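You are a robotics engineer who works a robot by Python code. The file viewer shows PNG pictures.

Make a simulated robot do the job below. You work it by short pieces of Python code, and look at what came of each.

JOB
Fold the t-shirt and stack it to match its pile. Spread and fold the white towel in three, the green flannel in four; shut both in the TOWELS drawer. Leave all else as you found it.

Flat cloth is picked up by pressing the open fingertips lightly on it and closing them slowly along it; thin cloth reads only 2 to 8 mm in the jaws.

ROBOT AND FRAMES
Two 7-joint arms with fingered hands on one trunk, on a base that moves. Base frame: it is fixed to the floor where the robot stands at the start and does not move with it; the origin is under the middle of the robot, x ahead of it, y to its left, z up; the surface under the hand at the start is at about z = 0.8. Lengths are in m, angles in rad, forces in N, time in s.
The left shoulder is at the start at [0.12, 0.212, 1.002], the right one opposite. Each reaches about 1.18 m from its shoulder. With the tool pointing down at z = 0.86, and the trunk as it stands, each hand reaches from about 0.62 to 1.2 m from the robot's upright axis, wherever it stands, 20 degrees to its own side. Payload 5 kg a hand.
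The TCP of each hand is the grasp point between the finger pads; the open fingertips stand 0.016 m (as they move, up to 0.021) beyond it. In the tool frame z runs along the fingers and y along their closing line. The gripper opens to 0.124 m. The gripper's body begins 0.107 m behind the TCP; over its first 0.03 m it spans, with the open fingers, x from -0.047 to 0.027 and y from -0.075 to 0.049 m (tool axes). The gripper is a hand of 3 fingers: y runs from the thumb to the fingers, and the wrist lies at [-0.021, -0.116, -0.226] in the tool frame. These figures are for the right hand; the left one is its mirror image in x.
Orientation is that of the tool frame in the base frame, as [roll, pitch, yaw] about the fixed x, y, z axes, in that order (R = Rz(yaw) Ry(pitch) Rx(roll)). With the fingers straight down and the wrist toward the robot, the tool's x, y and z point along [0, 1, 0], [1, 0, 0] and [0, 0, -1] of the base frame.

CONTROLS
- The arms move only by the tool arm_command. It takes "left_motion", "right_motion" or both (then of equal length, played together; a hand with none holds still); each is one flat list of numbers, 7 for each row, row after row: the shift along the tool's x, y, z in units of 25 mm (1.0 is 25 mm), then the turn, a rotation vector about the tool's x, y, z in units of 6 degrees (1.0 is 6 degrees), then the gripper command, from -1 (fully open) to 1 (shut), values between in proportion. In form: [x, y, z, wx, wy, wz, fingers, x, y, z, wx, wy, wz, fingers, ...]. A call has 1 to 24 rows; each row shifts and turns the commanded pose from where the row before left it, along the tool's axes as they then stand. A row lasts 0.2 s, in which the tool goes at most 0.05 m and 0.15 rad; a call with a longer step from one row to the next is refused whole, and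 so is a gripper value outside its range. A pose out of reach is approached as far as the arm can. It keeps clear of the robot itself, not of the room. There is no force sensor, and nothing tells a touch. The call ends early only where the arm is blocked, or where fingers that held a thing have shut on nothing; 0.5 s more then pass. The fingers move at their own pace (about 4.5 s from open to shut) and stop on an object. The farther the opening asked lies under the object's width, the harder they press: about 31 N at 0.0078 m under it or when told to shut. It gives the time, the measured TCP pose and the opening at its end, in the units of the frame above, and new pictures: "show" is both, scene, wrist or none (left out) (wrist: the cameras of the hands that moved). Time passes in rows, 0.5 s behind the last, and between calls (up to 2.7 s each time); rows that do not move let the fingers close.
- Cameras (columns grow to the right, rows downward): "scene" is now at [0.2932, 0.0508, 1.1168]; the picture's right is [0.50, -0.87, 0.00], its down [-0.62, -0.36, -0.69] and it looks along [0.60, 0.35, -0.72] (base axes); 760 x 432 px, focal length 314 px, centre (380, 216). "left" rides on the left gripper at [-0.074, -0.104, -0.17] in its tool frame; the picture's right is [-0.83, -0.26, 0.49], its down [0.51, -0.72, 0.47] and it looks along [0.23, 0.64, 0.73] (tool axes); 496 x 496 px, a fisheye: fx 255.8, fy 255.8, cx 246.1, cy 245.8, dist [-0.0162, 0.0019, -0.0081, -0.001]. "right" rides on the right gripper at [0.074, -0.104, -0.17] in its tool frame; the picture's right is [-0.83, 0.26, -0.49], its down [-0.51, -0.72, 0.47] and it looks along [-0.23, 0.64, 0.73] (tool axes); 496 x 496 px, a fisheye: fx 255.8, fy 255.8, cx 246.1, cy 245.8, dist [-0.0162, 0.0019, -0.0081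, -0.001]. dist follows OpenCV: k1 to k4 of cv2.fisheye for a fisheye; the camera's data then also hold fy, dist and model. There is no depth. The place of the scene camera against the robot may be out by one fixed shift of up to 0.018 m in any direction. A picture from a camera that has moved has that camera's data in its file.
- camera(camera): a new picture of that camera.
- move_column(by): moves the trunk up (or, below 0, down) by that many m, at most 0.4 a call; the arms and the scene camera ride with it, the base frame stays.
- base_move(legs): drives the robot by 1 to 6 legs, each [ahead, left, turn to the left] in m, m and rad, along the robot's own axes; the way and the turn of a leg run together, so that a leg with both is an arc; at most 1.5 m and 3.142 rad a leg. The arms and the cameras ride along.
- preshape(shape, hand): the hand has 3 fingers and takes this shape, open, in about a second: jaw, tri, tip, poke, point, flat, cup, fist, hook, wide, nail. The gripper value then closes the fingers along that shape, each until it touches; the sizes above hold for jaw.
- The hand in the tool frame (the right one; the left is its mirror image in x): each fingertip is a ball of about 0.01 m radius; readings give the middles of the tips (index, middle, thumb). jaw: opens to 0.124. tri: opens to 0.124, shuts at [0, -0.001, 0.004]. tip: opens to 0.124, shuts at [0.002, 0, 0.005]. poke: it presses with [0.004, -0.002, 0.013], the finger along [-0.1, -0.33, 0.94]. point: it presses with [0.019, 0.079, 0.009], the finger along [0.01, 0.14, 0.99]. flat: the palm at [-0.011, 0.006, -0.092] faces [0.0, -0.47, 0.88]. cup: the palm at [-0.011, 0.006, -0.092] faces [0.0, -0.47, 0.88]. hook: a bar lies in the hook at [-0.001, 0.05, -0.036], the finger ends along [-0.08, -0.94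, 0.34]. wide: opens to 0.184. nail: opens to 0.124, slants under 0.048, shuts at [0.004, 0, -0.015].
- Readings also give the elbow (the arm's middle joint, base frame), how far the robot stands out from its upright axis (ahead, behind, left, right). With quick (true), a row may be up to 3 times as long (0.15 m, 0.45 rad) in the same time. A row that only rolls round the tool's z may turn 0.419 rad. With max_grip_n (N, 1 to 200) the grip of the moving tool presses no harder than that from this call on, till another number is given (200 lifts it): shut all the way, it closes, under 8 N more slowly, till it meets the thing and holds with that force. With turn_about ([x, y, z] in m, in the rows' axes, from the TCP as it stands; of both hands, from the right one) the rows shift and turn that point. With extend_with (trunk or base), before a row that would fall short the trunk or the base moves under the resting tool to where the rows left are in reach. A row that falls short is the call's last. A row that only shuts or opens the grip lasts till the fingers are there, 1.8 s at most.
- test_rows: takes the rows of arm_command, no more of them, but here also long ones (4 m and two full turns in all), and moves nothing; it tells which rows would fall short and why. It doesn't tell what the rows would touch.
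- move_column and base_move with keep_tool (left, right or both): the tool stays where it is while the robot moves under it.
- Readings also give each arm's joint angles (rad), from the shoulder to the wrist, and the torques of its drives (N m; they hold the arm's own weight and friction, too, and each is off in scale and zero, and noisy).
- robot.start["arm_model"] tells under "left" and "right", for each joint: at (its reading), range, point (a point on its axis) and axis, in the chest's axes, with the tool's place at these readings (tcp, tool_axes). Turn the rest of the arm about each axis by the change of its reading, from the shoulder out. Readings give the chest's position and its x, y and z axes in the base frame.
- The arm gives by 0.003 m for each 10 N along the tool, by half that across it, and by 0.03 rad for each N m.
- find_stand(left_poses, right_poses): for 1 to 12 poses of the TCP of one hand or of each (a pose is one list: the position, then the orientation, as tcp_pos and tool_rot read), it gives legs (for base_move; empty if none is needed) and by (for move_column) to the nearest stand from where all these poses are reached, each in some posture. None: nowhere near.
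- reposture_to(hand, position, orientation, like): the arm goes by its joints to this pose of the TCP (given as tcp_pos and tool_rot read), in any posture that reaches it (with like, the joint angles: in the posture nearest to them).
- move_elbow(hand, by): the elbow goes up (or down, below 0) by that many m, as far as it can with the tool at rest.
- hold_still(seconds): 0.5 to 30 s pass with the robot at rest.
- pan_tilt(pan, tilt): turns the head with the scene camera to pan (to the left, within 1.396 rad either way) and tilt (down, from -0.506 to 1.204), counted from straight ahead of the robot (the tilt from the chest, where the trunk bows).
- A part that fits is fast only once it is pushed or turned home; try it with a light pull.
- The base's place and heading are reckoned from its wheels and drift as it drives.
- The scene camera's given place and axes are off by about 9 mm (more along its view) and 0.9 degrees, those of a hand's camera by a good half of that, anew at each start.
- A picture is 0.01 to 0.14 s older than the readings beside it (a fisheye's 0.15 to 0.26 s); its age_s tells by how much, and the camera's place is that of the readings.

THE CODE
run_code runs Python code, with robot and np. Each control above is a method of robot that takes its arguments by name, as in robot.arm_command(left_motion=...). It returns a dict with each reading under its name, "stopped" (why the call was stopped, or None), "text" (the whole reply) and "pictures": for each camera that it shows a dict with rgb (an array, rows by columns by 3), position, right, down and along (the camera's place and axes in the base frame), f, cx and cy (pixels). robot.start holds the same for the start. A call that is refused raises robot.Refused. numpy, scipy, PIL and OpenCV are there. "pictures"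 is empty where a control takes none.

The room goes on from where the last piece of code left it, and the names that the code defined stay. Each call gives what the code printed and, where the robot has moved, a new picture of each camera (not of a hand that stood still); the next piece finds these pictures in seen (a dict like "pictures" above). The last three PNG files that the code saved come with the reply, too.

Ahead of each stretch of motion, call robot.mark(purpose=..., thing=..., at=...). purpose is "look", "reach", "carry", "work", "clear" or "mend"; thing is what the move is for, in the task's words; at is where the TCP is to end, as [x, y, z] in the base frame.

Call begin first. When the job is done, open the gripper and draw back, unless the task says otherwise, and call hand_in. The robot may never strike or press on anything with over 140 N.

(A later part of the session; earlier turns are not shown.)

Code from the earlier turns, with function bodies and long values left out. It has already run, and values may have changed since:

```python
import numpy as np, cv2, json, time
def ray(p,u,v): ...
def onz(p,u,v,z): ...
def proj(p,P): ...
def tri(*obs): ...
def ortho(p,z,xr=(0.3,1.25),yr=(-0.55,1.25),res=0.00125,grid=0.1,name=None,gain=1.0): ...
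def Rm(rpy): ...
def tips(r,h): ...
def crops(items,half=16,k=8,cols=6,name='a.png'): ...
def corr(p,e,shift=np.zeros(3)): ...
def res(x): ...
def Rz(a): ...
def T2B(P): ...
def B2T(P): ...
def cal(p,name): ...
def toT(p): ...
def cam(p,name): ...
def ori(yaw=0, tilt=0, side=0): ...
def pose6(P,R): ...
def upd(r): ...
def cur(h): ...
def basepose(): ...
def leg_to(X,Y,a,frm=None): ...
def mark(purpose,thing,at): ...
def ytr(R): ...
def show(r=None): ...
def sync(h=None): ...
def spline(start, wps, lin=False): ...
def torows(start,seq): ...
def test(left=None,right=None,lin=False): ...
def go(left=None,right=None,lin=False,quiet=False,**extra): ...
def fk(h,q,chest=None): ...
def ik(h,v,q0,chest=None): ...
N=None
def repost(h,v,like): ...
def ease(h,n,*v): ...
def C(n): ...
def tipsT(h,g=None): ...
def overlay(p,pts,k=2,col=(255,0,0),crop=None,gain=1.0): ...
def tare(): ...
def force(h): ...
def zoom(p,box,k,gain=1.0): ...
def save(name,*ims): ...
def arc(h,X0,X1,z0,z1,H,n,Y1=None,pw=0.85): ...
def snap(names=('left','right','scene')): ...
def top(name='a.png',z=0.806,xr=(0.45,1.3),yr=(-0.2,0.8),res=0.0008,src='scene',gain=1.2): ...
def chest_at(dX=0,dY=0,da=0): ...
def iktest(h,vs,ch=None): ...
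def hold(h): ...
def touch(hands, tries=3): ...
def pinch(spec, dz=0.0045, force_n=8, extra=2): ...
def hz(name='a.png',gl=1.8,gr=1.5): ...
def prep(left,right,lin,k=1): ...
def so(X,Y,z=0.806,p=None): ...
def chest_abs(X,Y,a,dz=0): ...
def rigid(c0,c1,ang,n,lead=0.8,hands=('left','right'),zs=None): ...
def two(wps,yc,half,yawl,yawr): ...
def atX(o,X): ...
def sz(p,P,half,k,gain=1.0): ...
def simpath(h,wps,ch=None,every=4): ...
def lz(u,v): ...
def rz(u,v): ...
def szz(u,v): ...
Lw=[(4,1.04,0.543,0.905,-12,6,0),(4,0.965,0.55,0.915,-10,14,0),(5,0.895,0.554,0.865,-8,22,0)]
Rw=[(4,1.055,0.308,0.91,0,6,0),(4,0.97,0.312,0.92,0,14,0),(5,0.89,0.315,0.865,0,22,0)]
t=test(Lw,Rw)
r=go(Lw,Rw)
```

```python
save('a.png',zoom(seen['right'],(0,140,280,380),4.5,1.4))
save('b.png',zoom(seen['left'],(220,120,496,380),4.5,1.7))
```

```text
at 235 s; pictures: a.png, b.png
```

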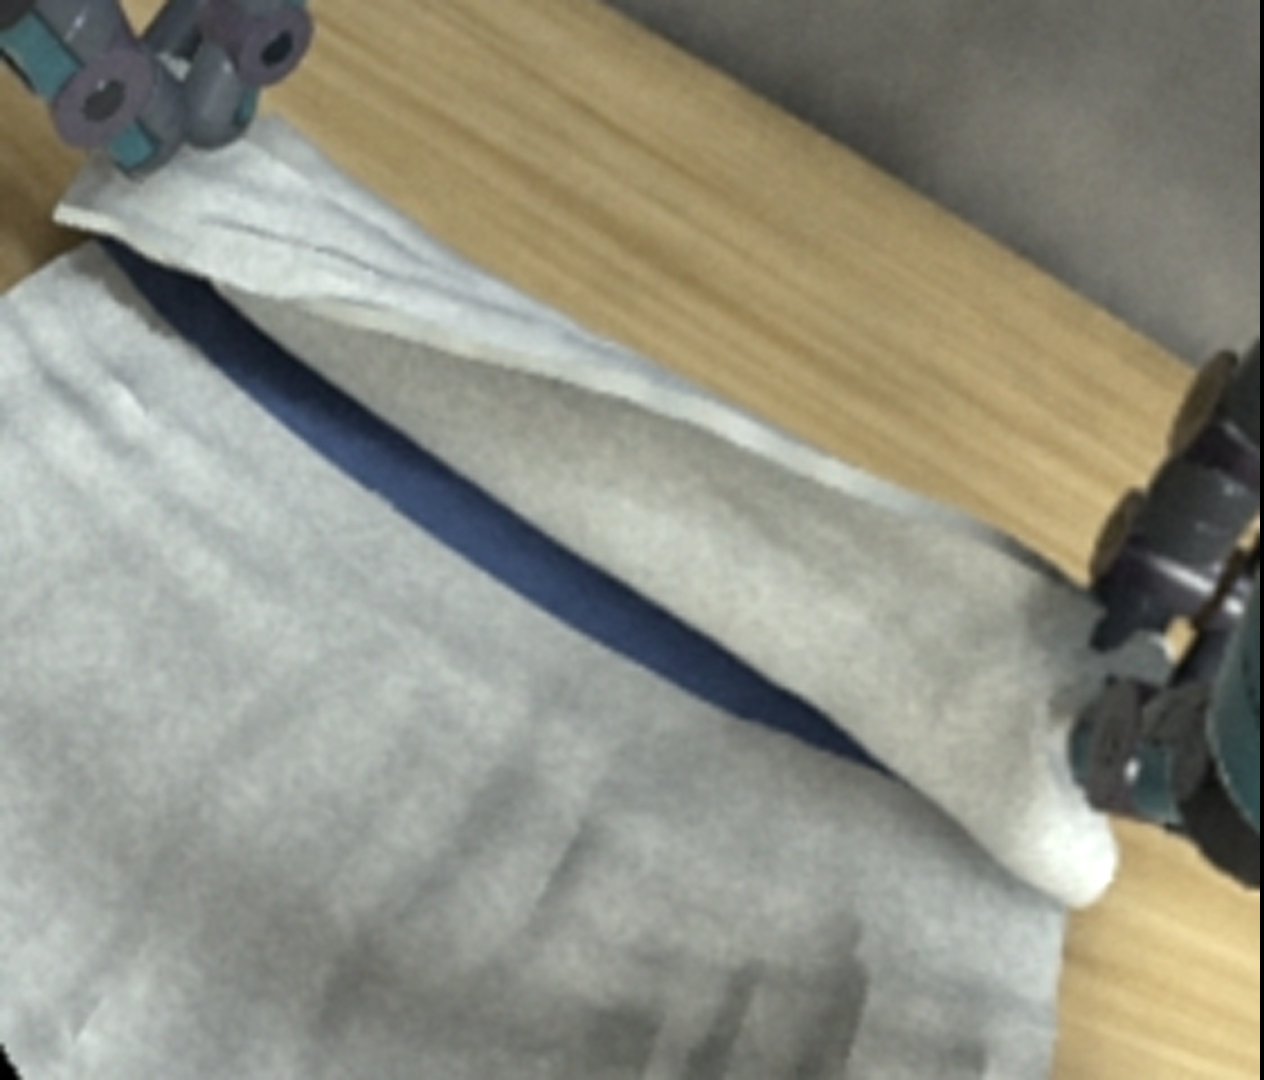

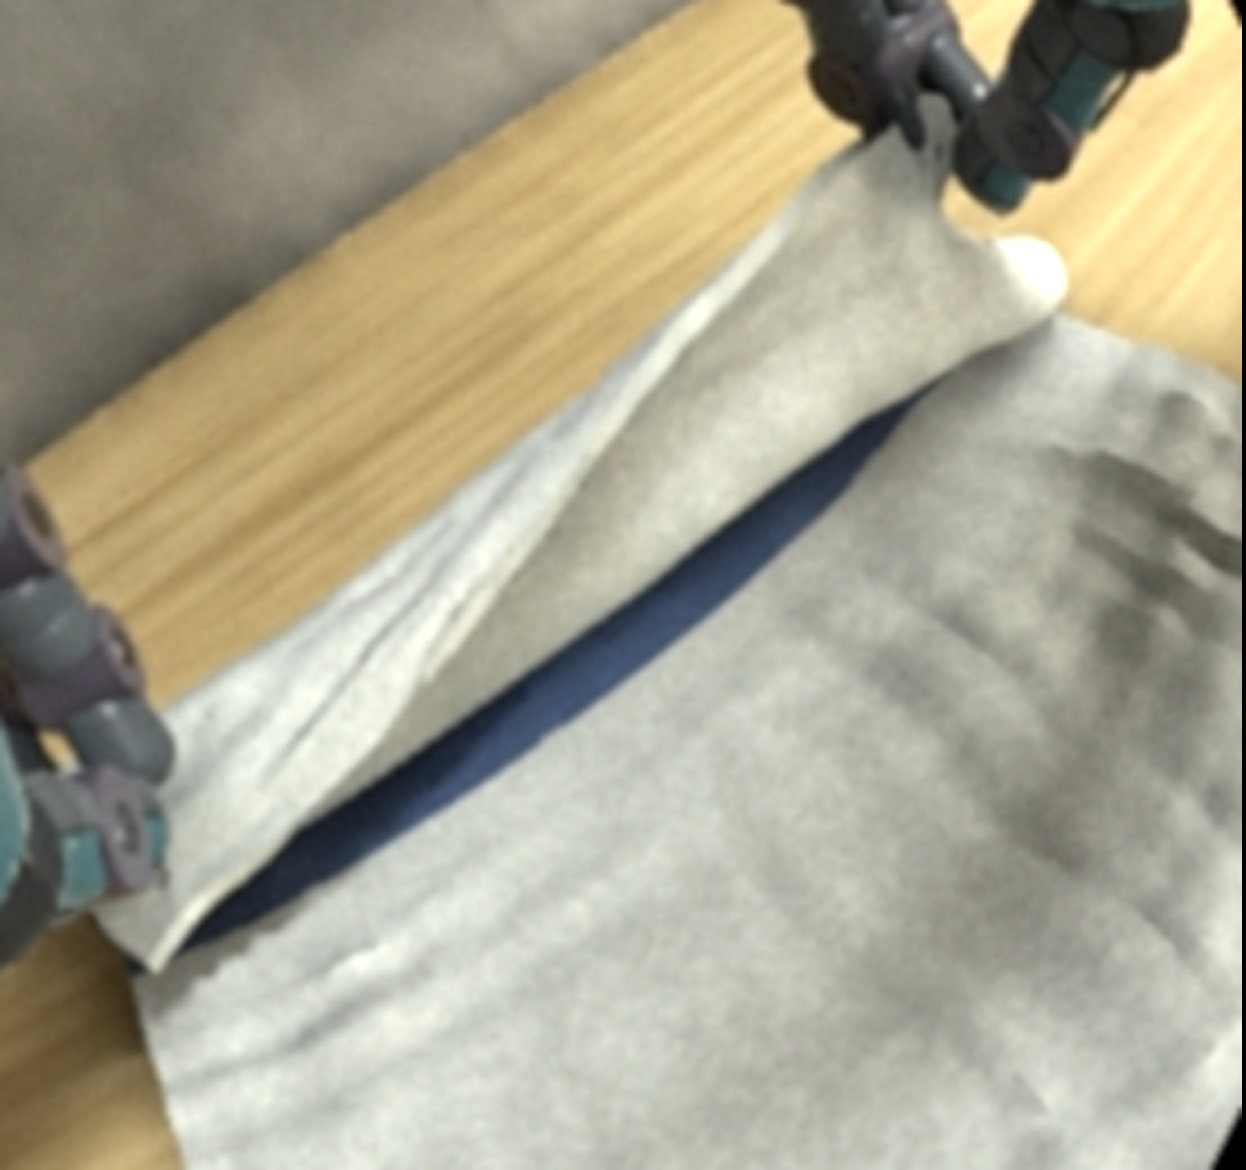

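```python
S,Lc,Rc=C('scene'),C('left'),C('right')
print('corner',tri((Rc,12.9,187.3),(Lc,254.4,335.1),(S,266+242/6,91+568/6)))
for z in (0.815,0.825):
    print(z,'fold R cam',[onz(Rc,u/4.5,140+v/4.5,z).round(3) for u,v in [(275,120),(400,215),(600,340),(800,450)]])
    print(z,'fold L cam',[onz(Lc,220+u/4.5,120+v/4.5,z).round(3) for u,v in [(170,705),(330,595),(520,445)]])
    print(z,'fold S',[onz(S,266+u/6,91+v/6,z).round(3) for u,v in [(335,465),(500,473),(650,482)]])
print('bulge',tri((Rc,1105/4.5,140+890/4.5),(Lc,220+1062/4.5,120+290/4.5)))
print('stripe near edge',[onz(Rc,u/4.5,140+v/4.5,0.805).round(3) for u,v in [(105,250),(400,505),(700,700)]])
print('stripe near edge',[onz(Lc,220+u/4.5,120+v/4.5,0.805).round(3) for u,v in [(200,945),(550,735),(850,490)]])
for h in ('left','right'): print(tipsT(h))
```

```text
corner (array([0.8764, 0.5641, 0.8366]), [0.0012, 0.0018, 0.0015])
0.815 fold R cam [array([0.982, 0.583, 0.815]), array([0.977, 0.526, 0.815]), array([0.977, 0.455, 0.815]), array([0.982, 0.394, 0.815])]
0.815 fold L cam [array([0.983, 0.548, 0.815]), array([0.981, 0.495, 0.815]), array([0.985, 0.428, 0.815])]
0.815 fold S [array([0.977, 0.55 , 0.815]), array([0.98 , 0.475, 0.815]), array([0.982, 0.407, 0.815])]
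0.825 fold R cam [array([0.967, 0.572, 0.825]), array([0.962, 0.518, 0.825]), array([0.963, 0.452, 0.825]), array([0.967, 0.393, 0.825])]
0.825 fold L cam [array([0.968, 0.545, 0.825]), array([0.966, 0.496, 0.825]), array([0.97 , 0.432, 0.825])]
0.825 fold S [array([0.964, 0.546, 0.825]), array([0.967, 0.472, 0.825]), array([0.969, 0.405, 0.825])]
bulge (array([0.9097, 0.2766, 0.7939]), [0.0003, 0.0003])
stripe near edge [array([0.907, 0.577, 0.805]), array([0.897, 0.465, 0.805]), array([0.895, 0.386, 0.805])]
stripe near edge [array([0.909, 0.566, 0.805]), array([0.9  , 0.475, 0.805]), array([0.9  , 0.382, 0.805])]
[[0.9024 0.5477 0.8653]
 [0.9076 0.5709 0.8655]
 [0.8894 0.5558 0.8622]]
[[0.9011 0.3245 0.866 ]
 [0.8992 0.3002 0.8666]
 [0.8814 0.3157 0.8621]]
at 235 s; pictures: none, as the robot has not moved
```

```python
mark('work','fold the white towel in three',[0.845,0.44,0.845])
Lw=[(6,0.858,0.556,0.845,-6,28,0)]
Rw=[(3,0.855,0.313,0.868,2,30,0),(3,0.825,0.312,0.852,4,36,0)]
t=test(Lw,Rw); assert 'short' not in t
r=go(Lw,Rw)
snap()
save('a.png',zoom(seen['right'],(0,120,280,380),4,1.4))
save('b.png',zoom(seen['left'],(220,120,496,380),4,1.7))
```

```text
left max step [0.007 0.018] 6
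right max step [0.012 0.052] 6
every row is in reach
left fingertips at the last pose, as now bent (base frame): [[0.809, 0.63, 0.846], [0.811, 0.654, 0.847], [0.795, 0.636, 0.842]]
right fingertips at the last pose, as now bent (base frame): [[0.8, 0.4, 0.856], [0.803, 0.376, 0.855], [0.784, 0.388, 0.847]]
left [0.8582 0.5588 0.8457] err [0.2 2.8 0.7] [-6.4 28.1  0.3] gap 0.0044 q [1.475, 1.049, -1.347, 1.986, 0.056, -0.836, 1.377] tq [32.38, 12.53, 16.92, 4.57, -1.25, 0.13, 0.19]
right [0.824  0.3122 0.8526] err [-1.   0.2  0.6] [ 4.2 36.2 -0. ] gap 0.0077 q [1.799, 0.63, -1.834, 2.028, -0.155, -1.342, 1.789] tq [37.11, 2.92, 18.38, 3.82, -1.61, -0.54, 0.19]
at 236 s; pictures: scene, right, left, a.png, b.png
```

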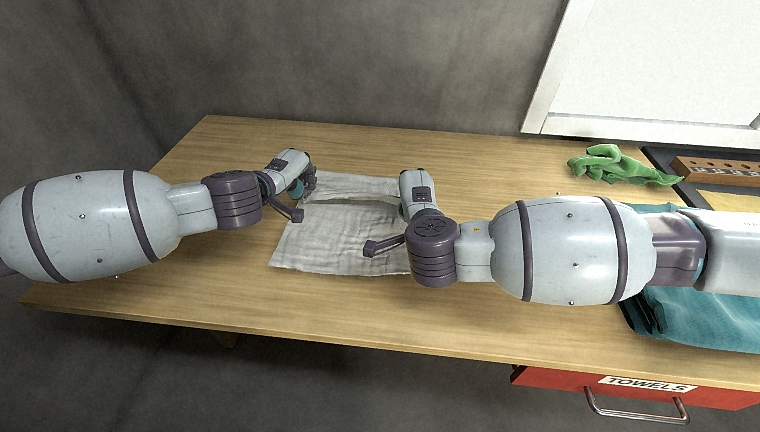

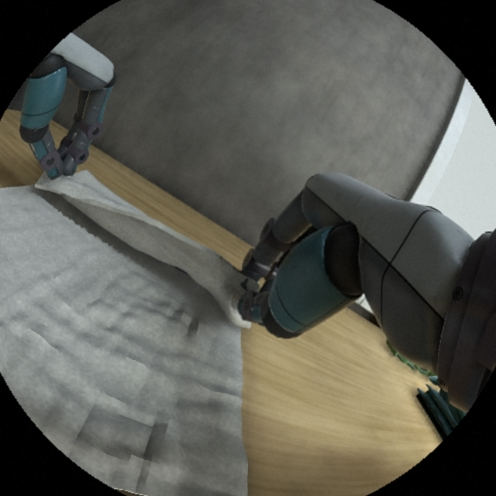

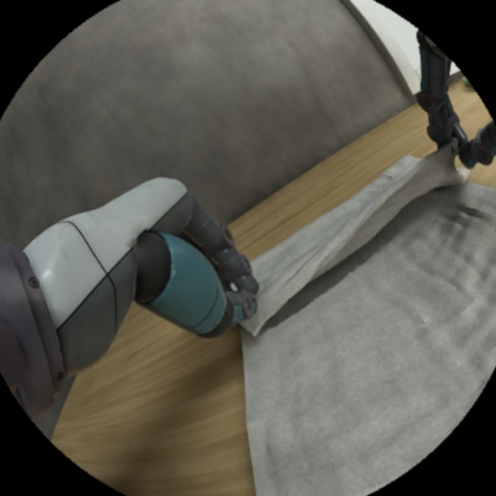

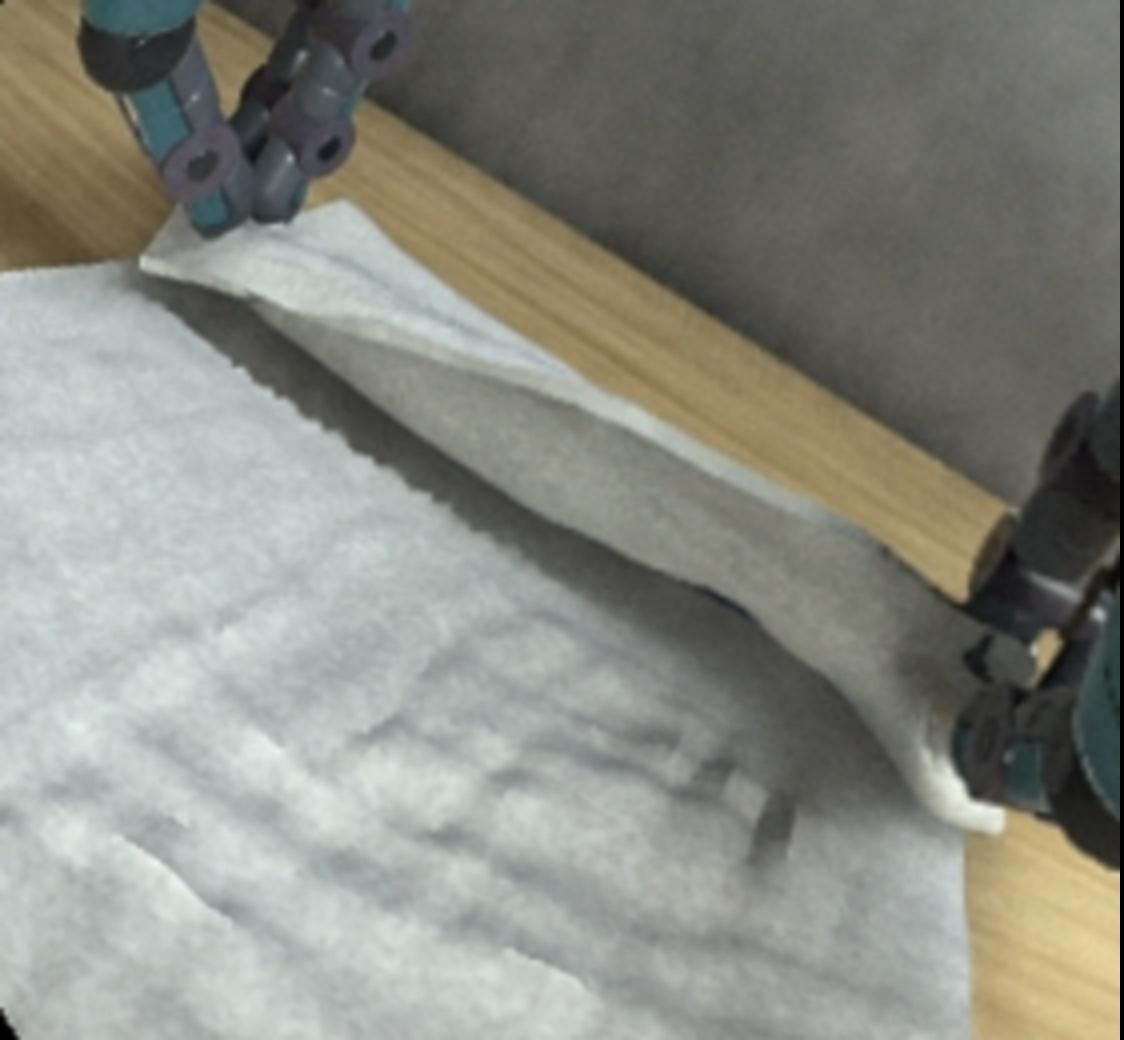

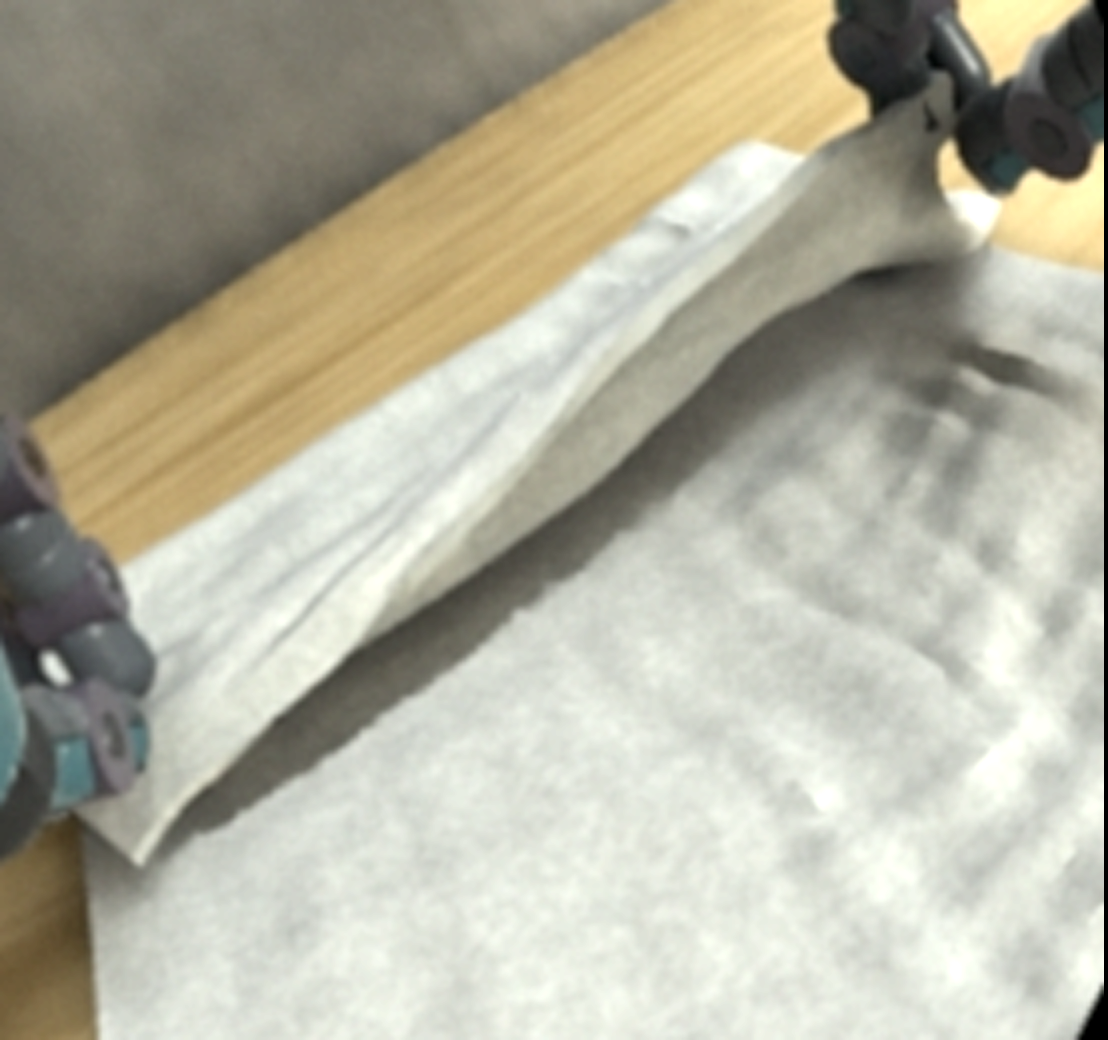

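```python
mark('work','fold the white towel in three',[0.825,0.43,0.83])
Lw=ease('left',6,0.848,0.558,0.829,-6,14,0)
Rw=ease('right',6,0.80,0.299,0.829,10,48,0)
t=test(Lw,Rw); assert 'short' not in t
r=go(Lw,Rw)
snap()
save('a.png',zoom(seen['right'],(0,120,280,380),4,1.4))
save('b.png',zoom(seen['left'],(220,120,496,380),4,1.7))
```

```text
left max step [0.004 0.05 ] 6
right max step [0.007 0.048] 6
every row is in reach
left fingertips at the last pose, as now bent (base frame): [[0.798, 0.631, 0.829], [0.801, 0.655, 0.828], [0.784, 0.637, 0.827]]
right fingertips at the last pose, as now bent (base frame): [[0.774, 0.386, 0.836], [0.78, 0.362, 0.834], [0.762, 0.373, 0.823]]
left [0.8478 0.5586 0.8305] err [-0.2  0.6  1.5] [-6.4 14.2 -0.2] gap 0.0046 q [1.611, 1.026, -1.429, 1.939, 0.449, -0.894, 1.164] tq [33.19, 12.24, 16.0, 1.63, -1.34, -0.33, 0.03]
right [0.7987 0.2997 0.8296] err [-1.3  0.7  0.6] [10.1 47.9  0.2] gap 0.0048 q [1.712, 0.689, -1.922, 2.037, -0.546, -1.302, 1.923] tq [33.38, 6.11, 15.48, 5.06, -1.36, -1.39, 0.16]
at 238 s; pictures: scene, right, left, a.png, b.png
```

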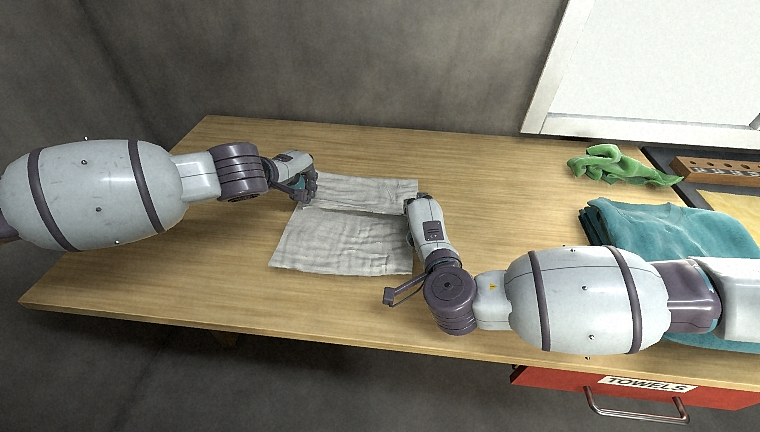

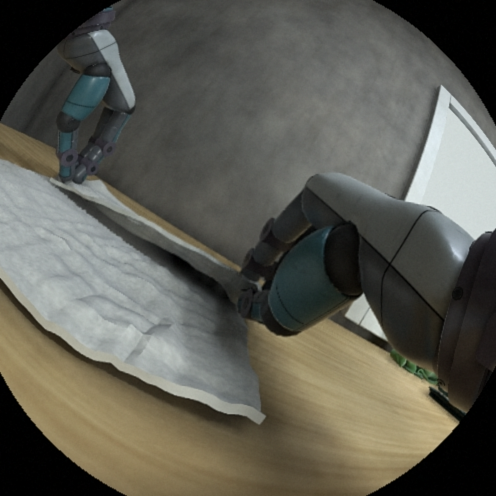

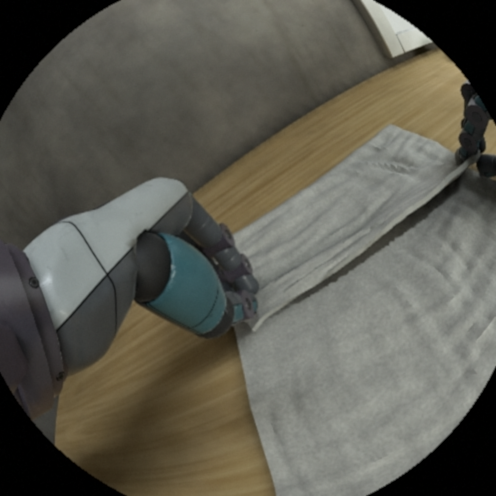

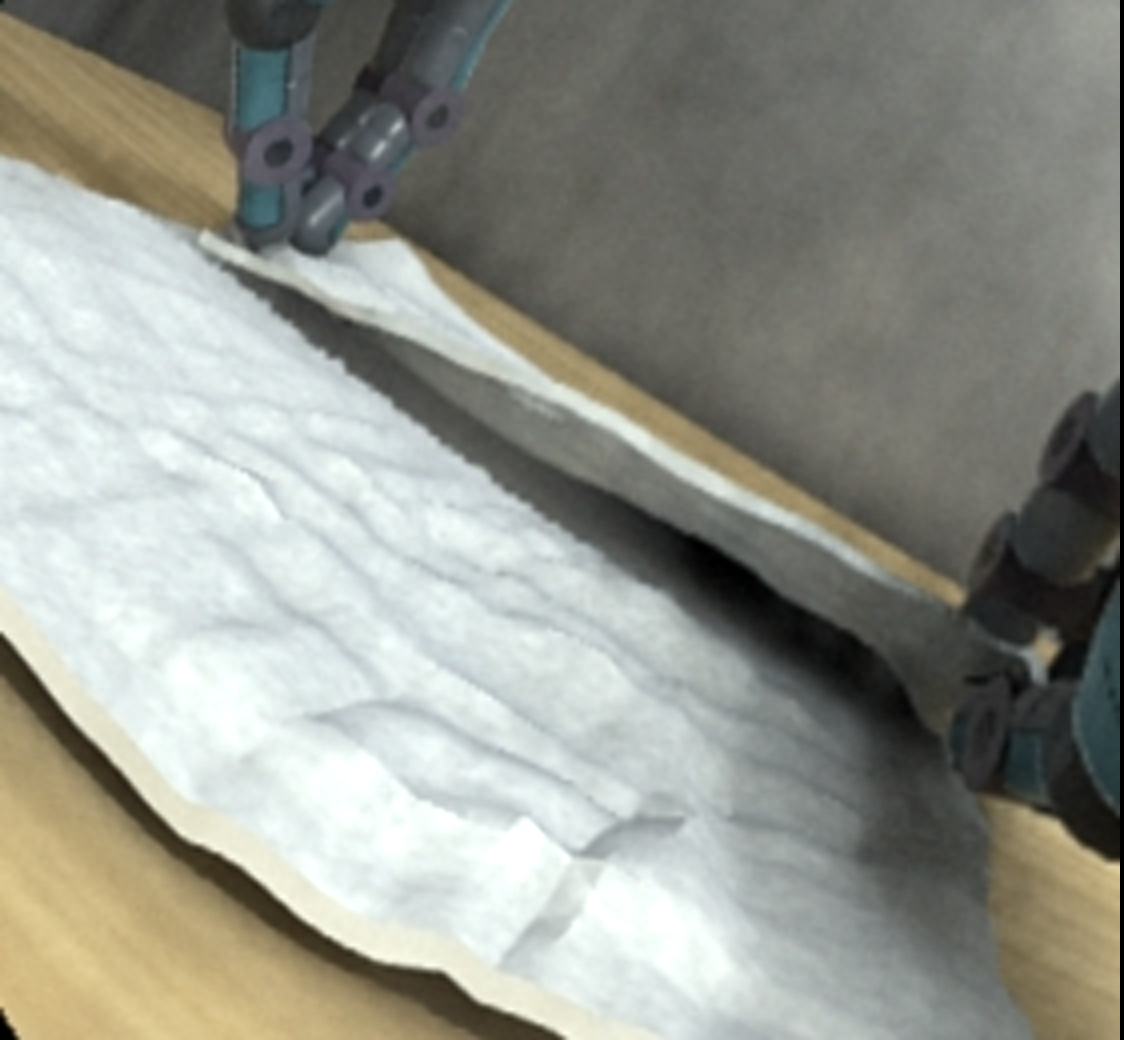

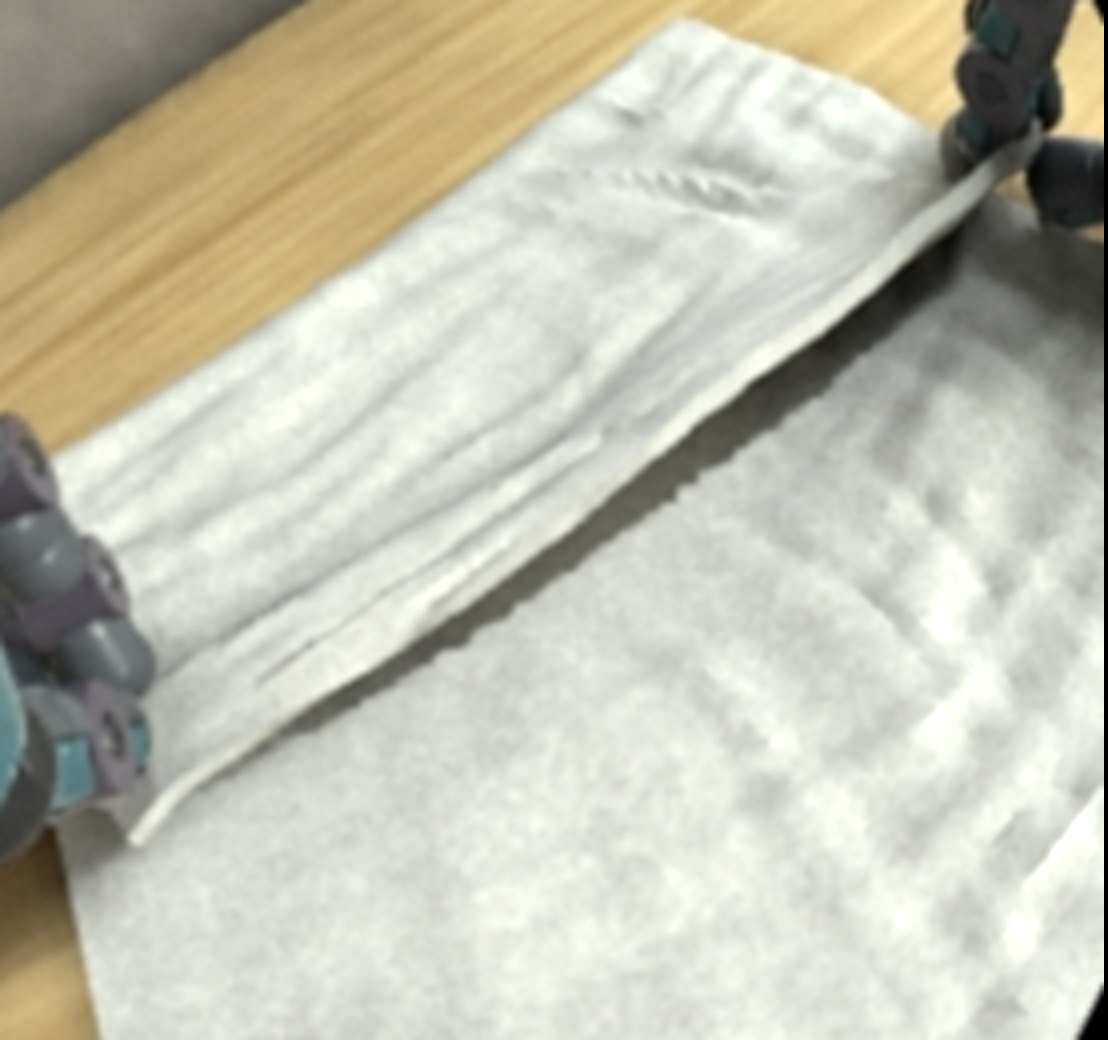

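```python
mark('clear','the white towel',[0.82,0.43,0.87])
Lw=[(6,0.828,0.56,0.831,-6,3,0,0.055),(3,0.83,0.558,0.865,-5,2,0,0.06)]
Rw=[(6,0.812,0.30,0.846,10,45,0,0.05),(3,0.81,0.303,0.88,8,35,0,0.06)]
t=test(Lw,Rw); assert 'short' not in t
r=go(Lw,Rw)
mark('reach','far fold of the white towel',[0.96,0.435,0.885])
Lw=ease('left',7,0.965,0.548,0.885,-2,-2,0,0.06); Rw=ease('right',7,0.965,0.325,0.885,0,-2,0,0.06)
t=test(Lw,Rw); assert 'short' not in t
r=go(Lw,Rw)
snap(); top('a.png',0.81,(0.55,1.15),(0.15,0.7),0.0007)
save('b.png',zoom(seen['left'],(150,150,496,496),2.2,1.6),zoom(seen['right'],(0,150,346,496),2.2,1.3))
```

```text
left max step [0.015 0.047] 9
right max step [0.014 0.076] 9
every row is in reach
left fingertips at the last pose, as now bent (base frame): [[0.781, 0.628, 0.862], [0.782, 0.653, 0.862], [0.766, 0.635, 0.863]]
right fingertips at the last pose, as now bent (base frame): [[0.787, 0.391, 0.884], [0.79, 0.366, 0.883], [0.771, 0.379, 0.875]]
left [0.8297 0.5608 0.8656] err [-0.3  2.8  0.6] [-5.2  1.9  0.1] gap 0.0515 q [1.733, 1.009, -1.424, 1.927, 0.798, -1.07, 0.99] tq [34.82, 5.54, 16.96, 3.14, -0.95, 0.89, 0.2]
right [0.809  0.3026 0.8802] err [-1.  -0.4  0.2] [ 8.  35.   0.3] gap 0.0491 q [1.857, 0.695, -1.845, 2.105, -0.108, -1.272, 1.759] tq [35.83, 2.1, 17.88, 4.47, -1.74, -0.31, 0.23]
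left max step [0.024 0.016] 7
right max step [0.028 0.117] 7
every row is in reach
left fingertips at the last pose, as now bent (base frame): [[0.947, 0.633, 0.879], [0.945, 0.658, 0.879], [0.868, 0.639, 0.884]]
right fingertips at the last pose, as now bent (base frame): [[0.965, 0.429, 0.879], [0.968, 0.404, 0.879], [0.889, 0.412, 0.882]]
left [0.965  0.5502 0.8862] err [-0.   2.2  1.2] [-2.2 -1.9  0.1] gap 0.058 q [1.834, 0.764, -1.422, 1.491, 0.976, -1.08, 0.796] tq [44.2, 3.44, 16.76, 2.19, -0.82, 1.13, 0.2]
right [0.9639 0.3248 0.8855] err [-1.1 -0.2  0.5] [ 0.4 -2.   0. ] gap 0.058 q [2.033, 0.403, -1.731, 1.407, 0.993, -1.103, 1.187] tq [47.11, 0.87, 18.66, -0.17, -0.79, 0.73, 0.22]
at 243 s; pictures: scene, right, left, a.png, b.png
```

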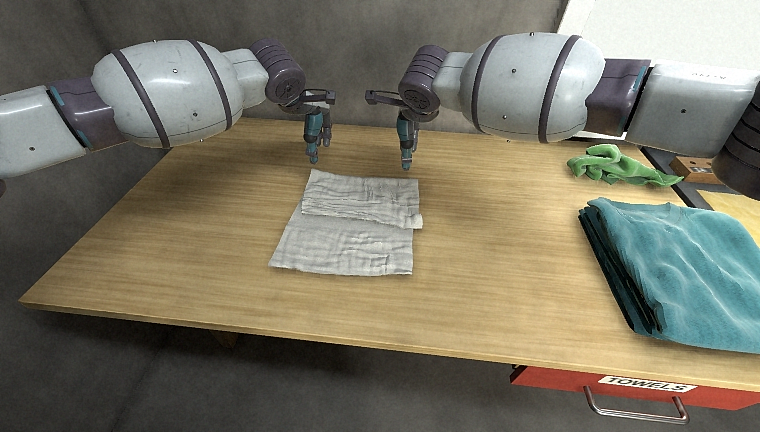

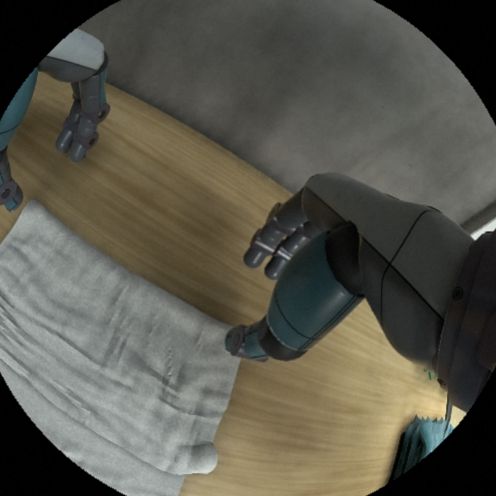

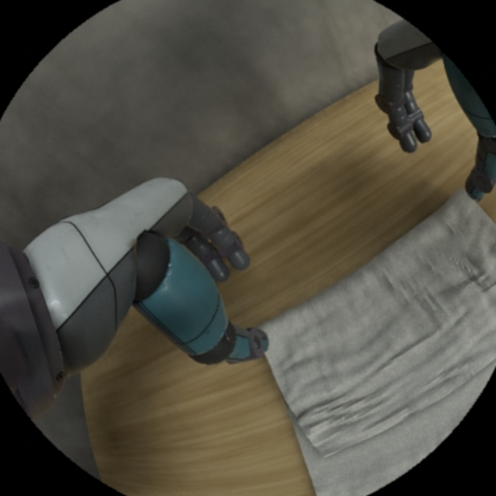

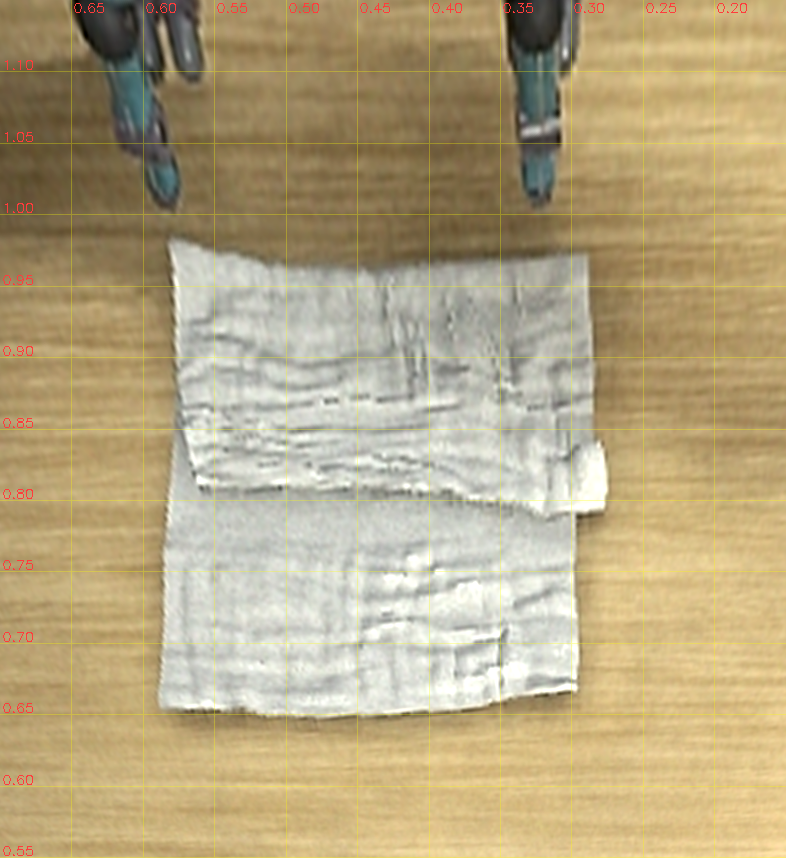

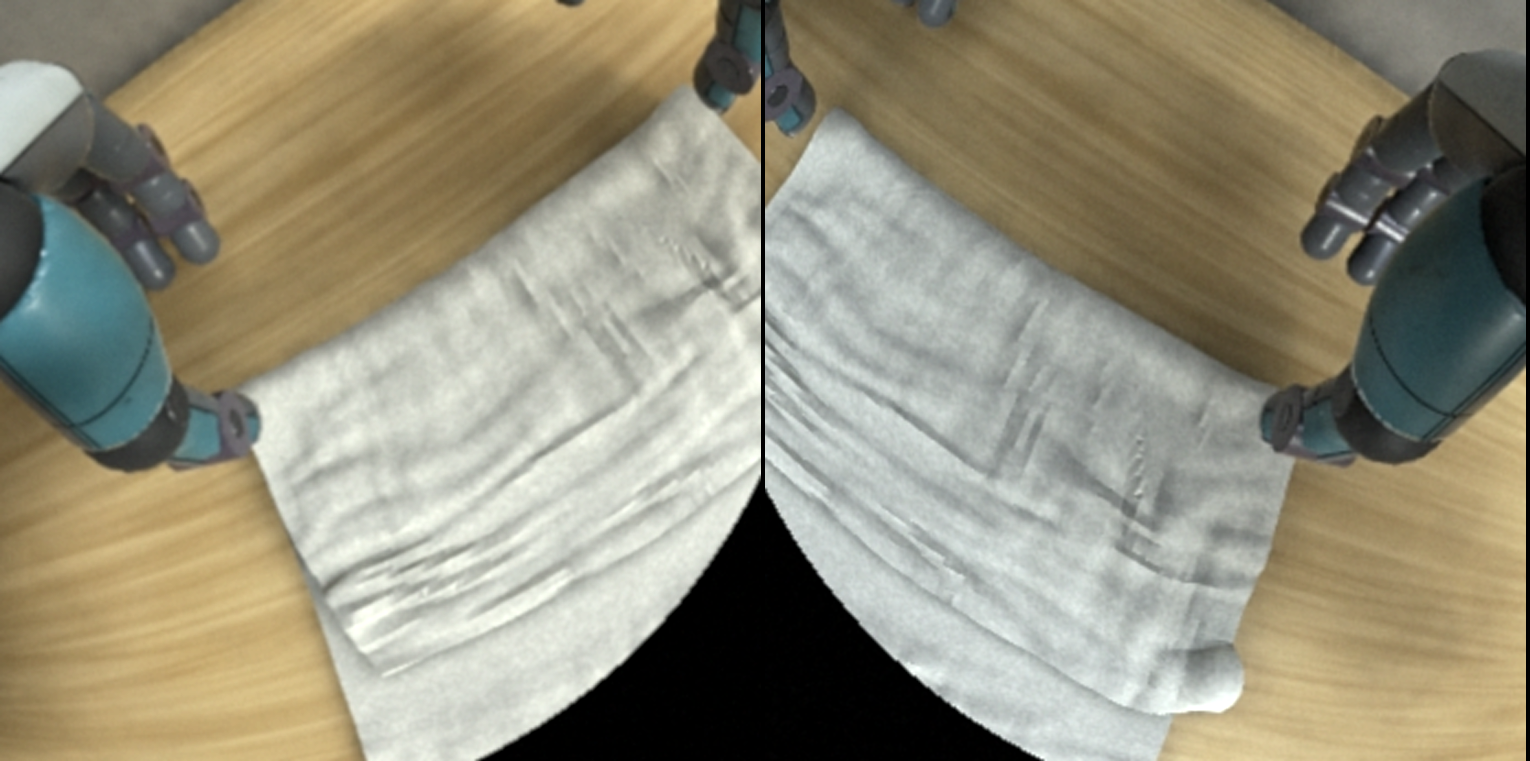

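```python
a=ortho(C('left'),0.81,(0.75,1.05),(0.25,0.65),0.0006,0.05,None,1.6)
b=ortho(C('right'),0.81,(0.75,1.05),(0.25,0.65),0.0006,0.05,None,1.3)
save('a.png',np.array(a),np.array(b))
S,Lc,Rc=C('scene'),C('left'),C('right')
print(tri((Rc,(835-765)/2.2,150+110/2.2),(S,312.5,169.5)))
print(tri((Lc,150+682/2.2,150+87/2.2),(S,418,179.5)))
print(tipsT('left'),tipsT('right'))
```

```text
(array([0.956 , 0.5691, 0.8266]), [0.0, 0.0])
(array([0.9616, 0.2887, 0.8153]), [0.0008, 0.0008])
[[1.0034 0.5399 0.8801]
 [1.0044 0.5649 0.8801]
 [0.9254 0.5531 0.884 ]] [[1.003  0.3348 0.8792]
 [1.0037 0.309  0.8794]
 [0.9232 0.3243 0.8827]]
at 243 s; pictures: a.png
```

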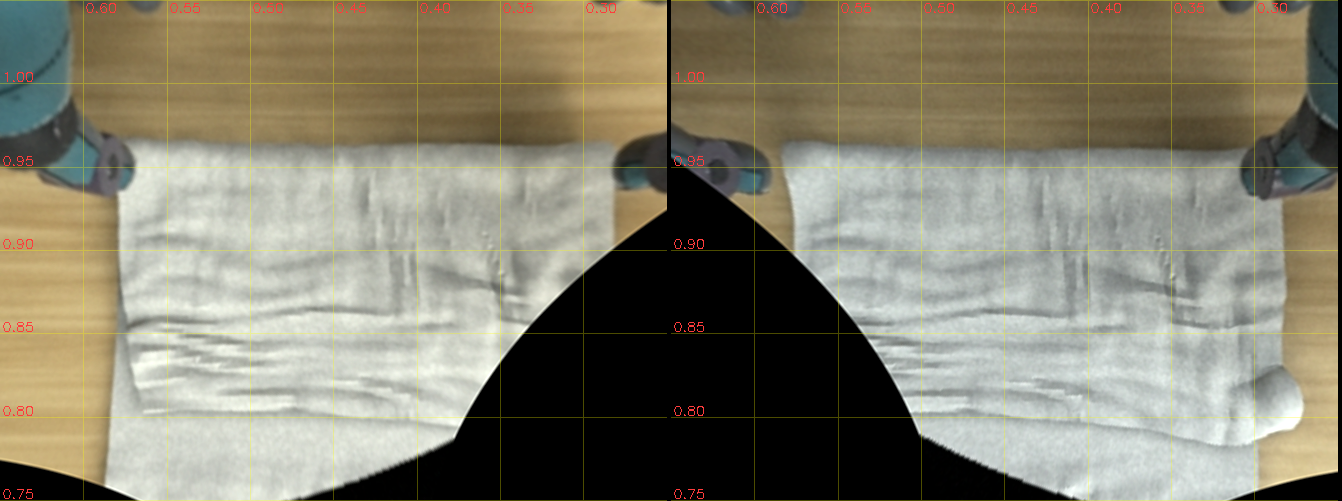

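```python
mark('reach','far fold of the white towel',[0.943,0.43,0.819])
Lw=[(3,0.946,0.541,0.845,-2,-4,0,0.052),(3,0.943,0.539,0.821,-2,-4,0,0.052)]
Rw=[(3,0.946,0.321,0.843,0,-4,0,0.052),(3,0.943,0.32,0.8185,0,-4,0,0.052)]
r=go(Lw,Rw)
snap(); hz('a.png'); print(tipsT('left'),tipsT('right'))
```

```text
left [0.9428 0.5413 0.8218] err [-0.2  2.3  0.8] [-2.1 -4.   0.4] gap 0.0527 q [1.773, 0.757, -1.457, 1.504, 0.932, -1.051, 0.845] tq [43.84, 3.2, 16.88, 2.48, -0.63, 1.06, 0.19]
right [0.9421 0.3201 0.8186] err [-0.9  0.1  0.1] [ 0.3 -3.8 -0.2] gap 0.0519 q [1.967, 0.412, -1.759, 1.422, 0.942, -1.072, 1.229] tq [46.4, 0.35, 18.75, 0.14, -0.6, 0.55, 0.18]
[[0.9777 0.532  0.8141]
 [0.9789 0.5562 0.8148]
 [0.906  0.5425 0.8221]] [[0.9764 0.329  0.8108]
 [0.9778 0.3041 0.8115]
 [0.9052 0.3196 0.8169]]
at 244 s; pictures: scene, right, left, a.png
```

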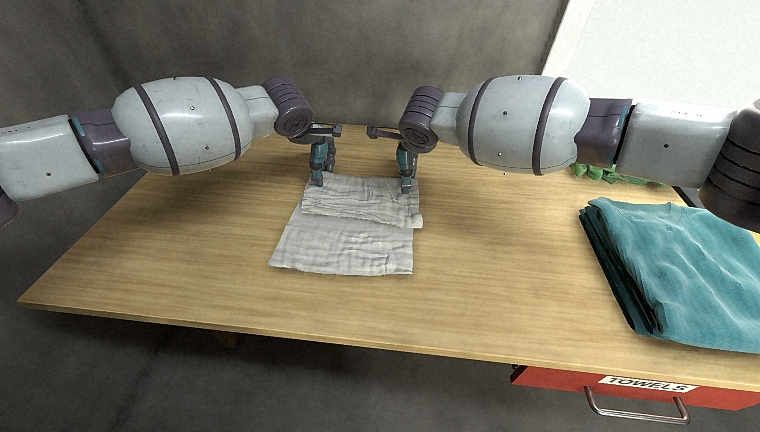

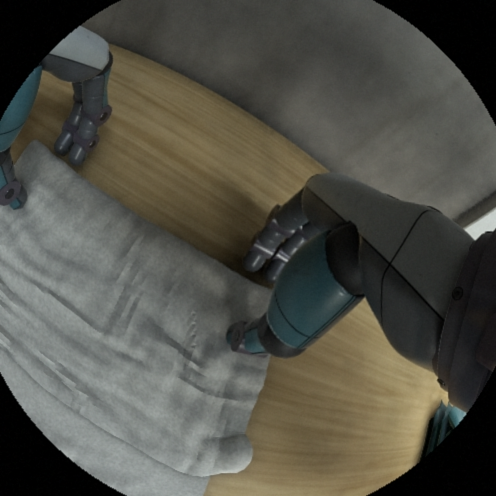

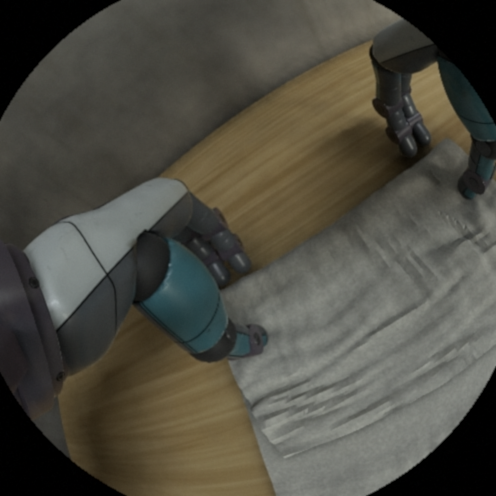

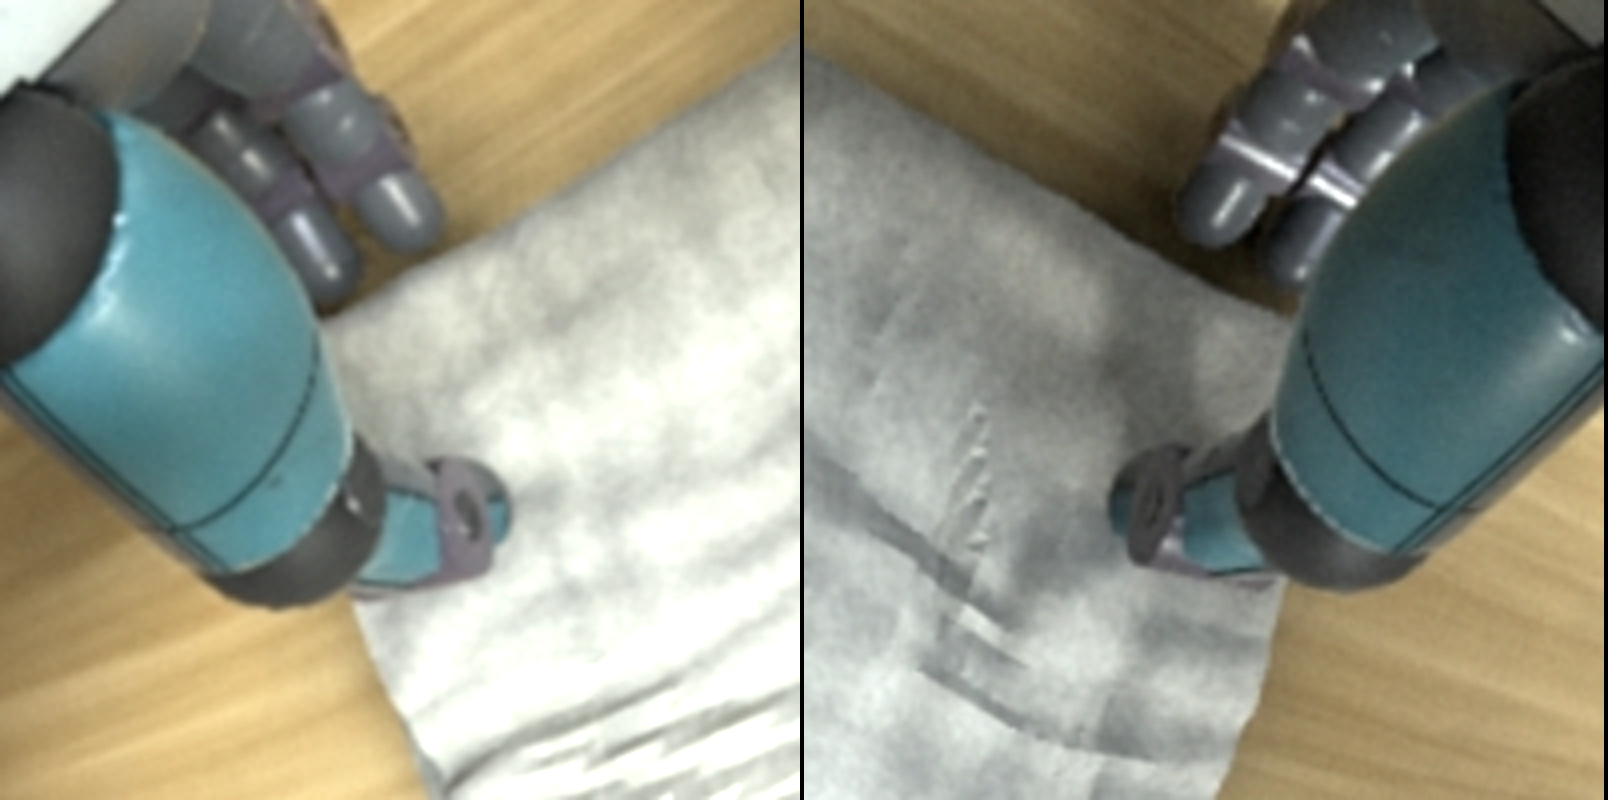

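```python
mark('work','fold the white towel in three',[0.91,0.43,0.86])
r=pinch({'left':-1,'right':-1},dz=0.003,force_n=10)
Lw=[(2,N,N,0.825),(4,0.915,N,0.862,N,4)]; Rw=[(2,N,N,0.823),(4,0.915,N,0.86,N,4)]
r=go(Lw,Rw)
snap(); save('a.png',zoom(seen['left'],(150,100,496,446),2.2,1.6),zoom(seen['right'],(0,100,346,446),2.2,1.3))
save('b.png',sz(C('scene'),[0.85,0.43,0.83],95,5,1.1))
```

```text
left [0.9219 0.5423 0.8227] err [-0.1  2.6  3.9] [-2.1 -4.   0.4] gap 0.0 q [1.759, 0.791, -1.452, 1.571, 0.911, -1.066, 0.88] tq [37.74, 4.67, 12.92, 1.76, -0.51, 0.17, 0.19]
right [0.9202 0.32   0.819 ] err [-1.8 -0.   3.4] [ 0.3 -4.1 -0.1] gap 0.0 q [1.967, 0.435, -1.77, 1.489, 0.925, -1.091, 1.274] tq [42.54, 0.86, 16.41, 0.59, -0.26, 0.19, 0.07]
left [[-0.0075, 0.0057, 0.0065], [0.0158, 0.0061, 0.0062], [0.0008, -0.0161, 0.0052]]
right [[0.0092, 0.0071, 0.0064], [-0.0165, 0.0054, 0.0046], [0.0002, -0.0157, 0.0034]]
left [0.9148 0.5424 0.8627] err [-0.2  2.7  0.7] [-2.   3.9  0.2] gap 0.0 q [1.765, 0.859, -1.438, 1.709, 0.775, -1.044, 0.991] tq [40.48, 4.87, 17.34, 2.45, -0.92, 1.03, 0.25]
right [0.9132 0.3199 0.8611] err [-1.8 -0.1  1.1] [0.2 4.  0. ] gap 0.0 q [2.005, 0.485, -1.772, 1.632, 0.768, -1.127, 1.407] tq [45.06, 1.03, 19.46, 0.54, -1.03, 0.3, 0.24]
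box (264, 105, 454, 295) k 5
at 249 s; pictures: scene, right, left, a.png, b.png
```

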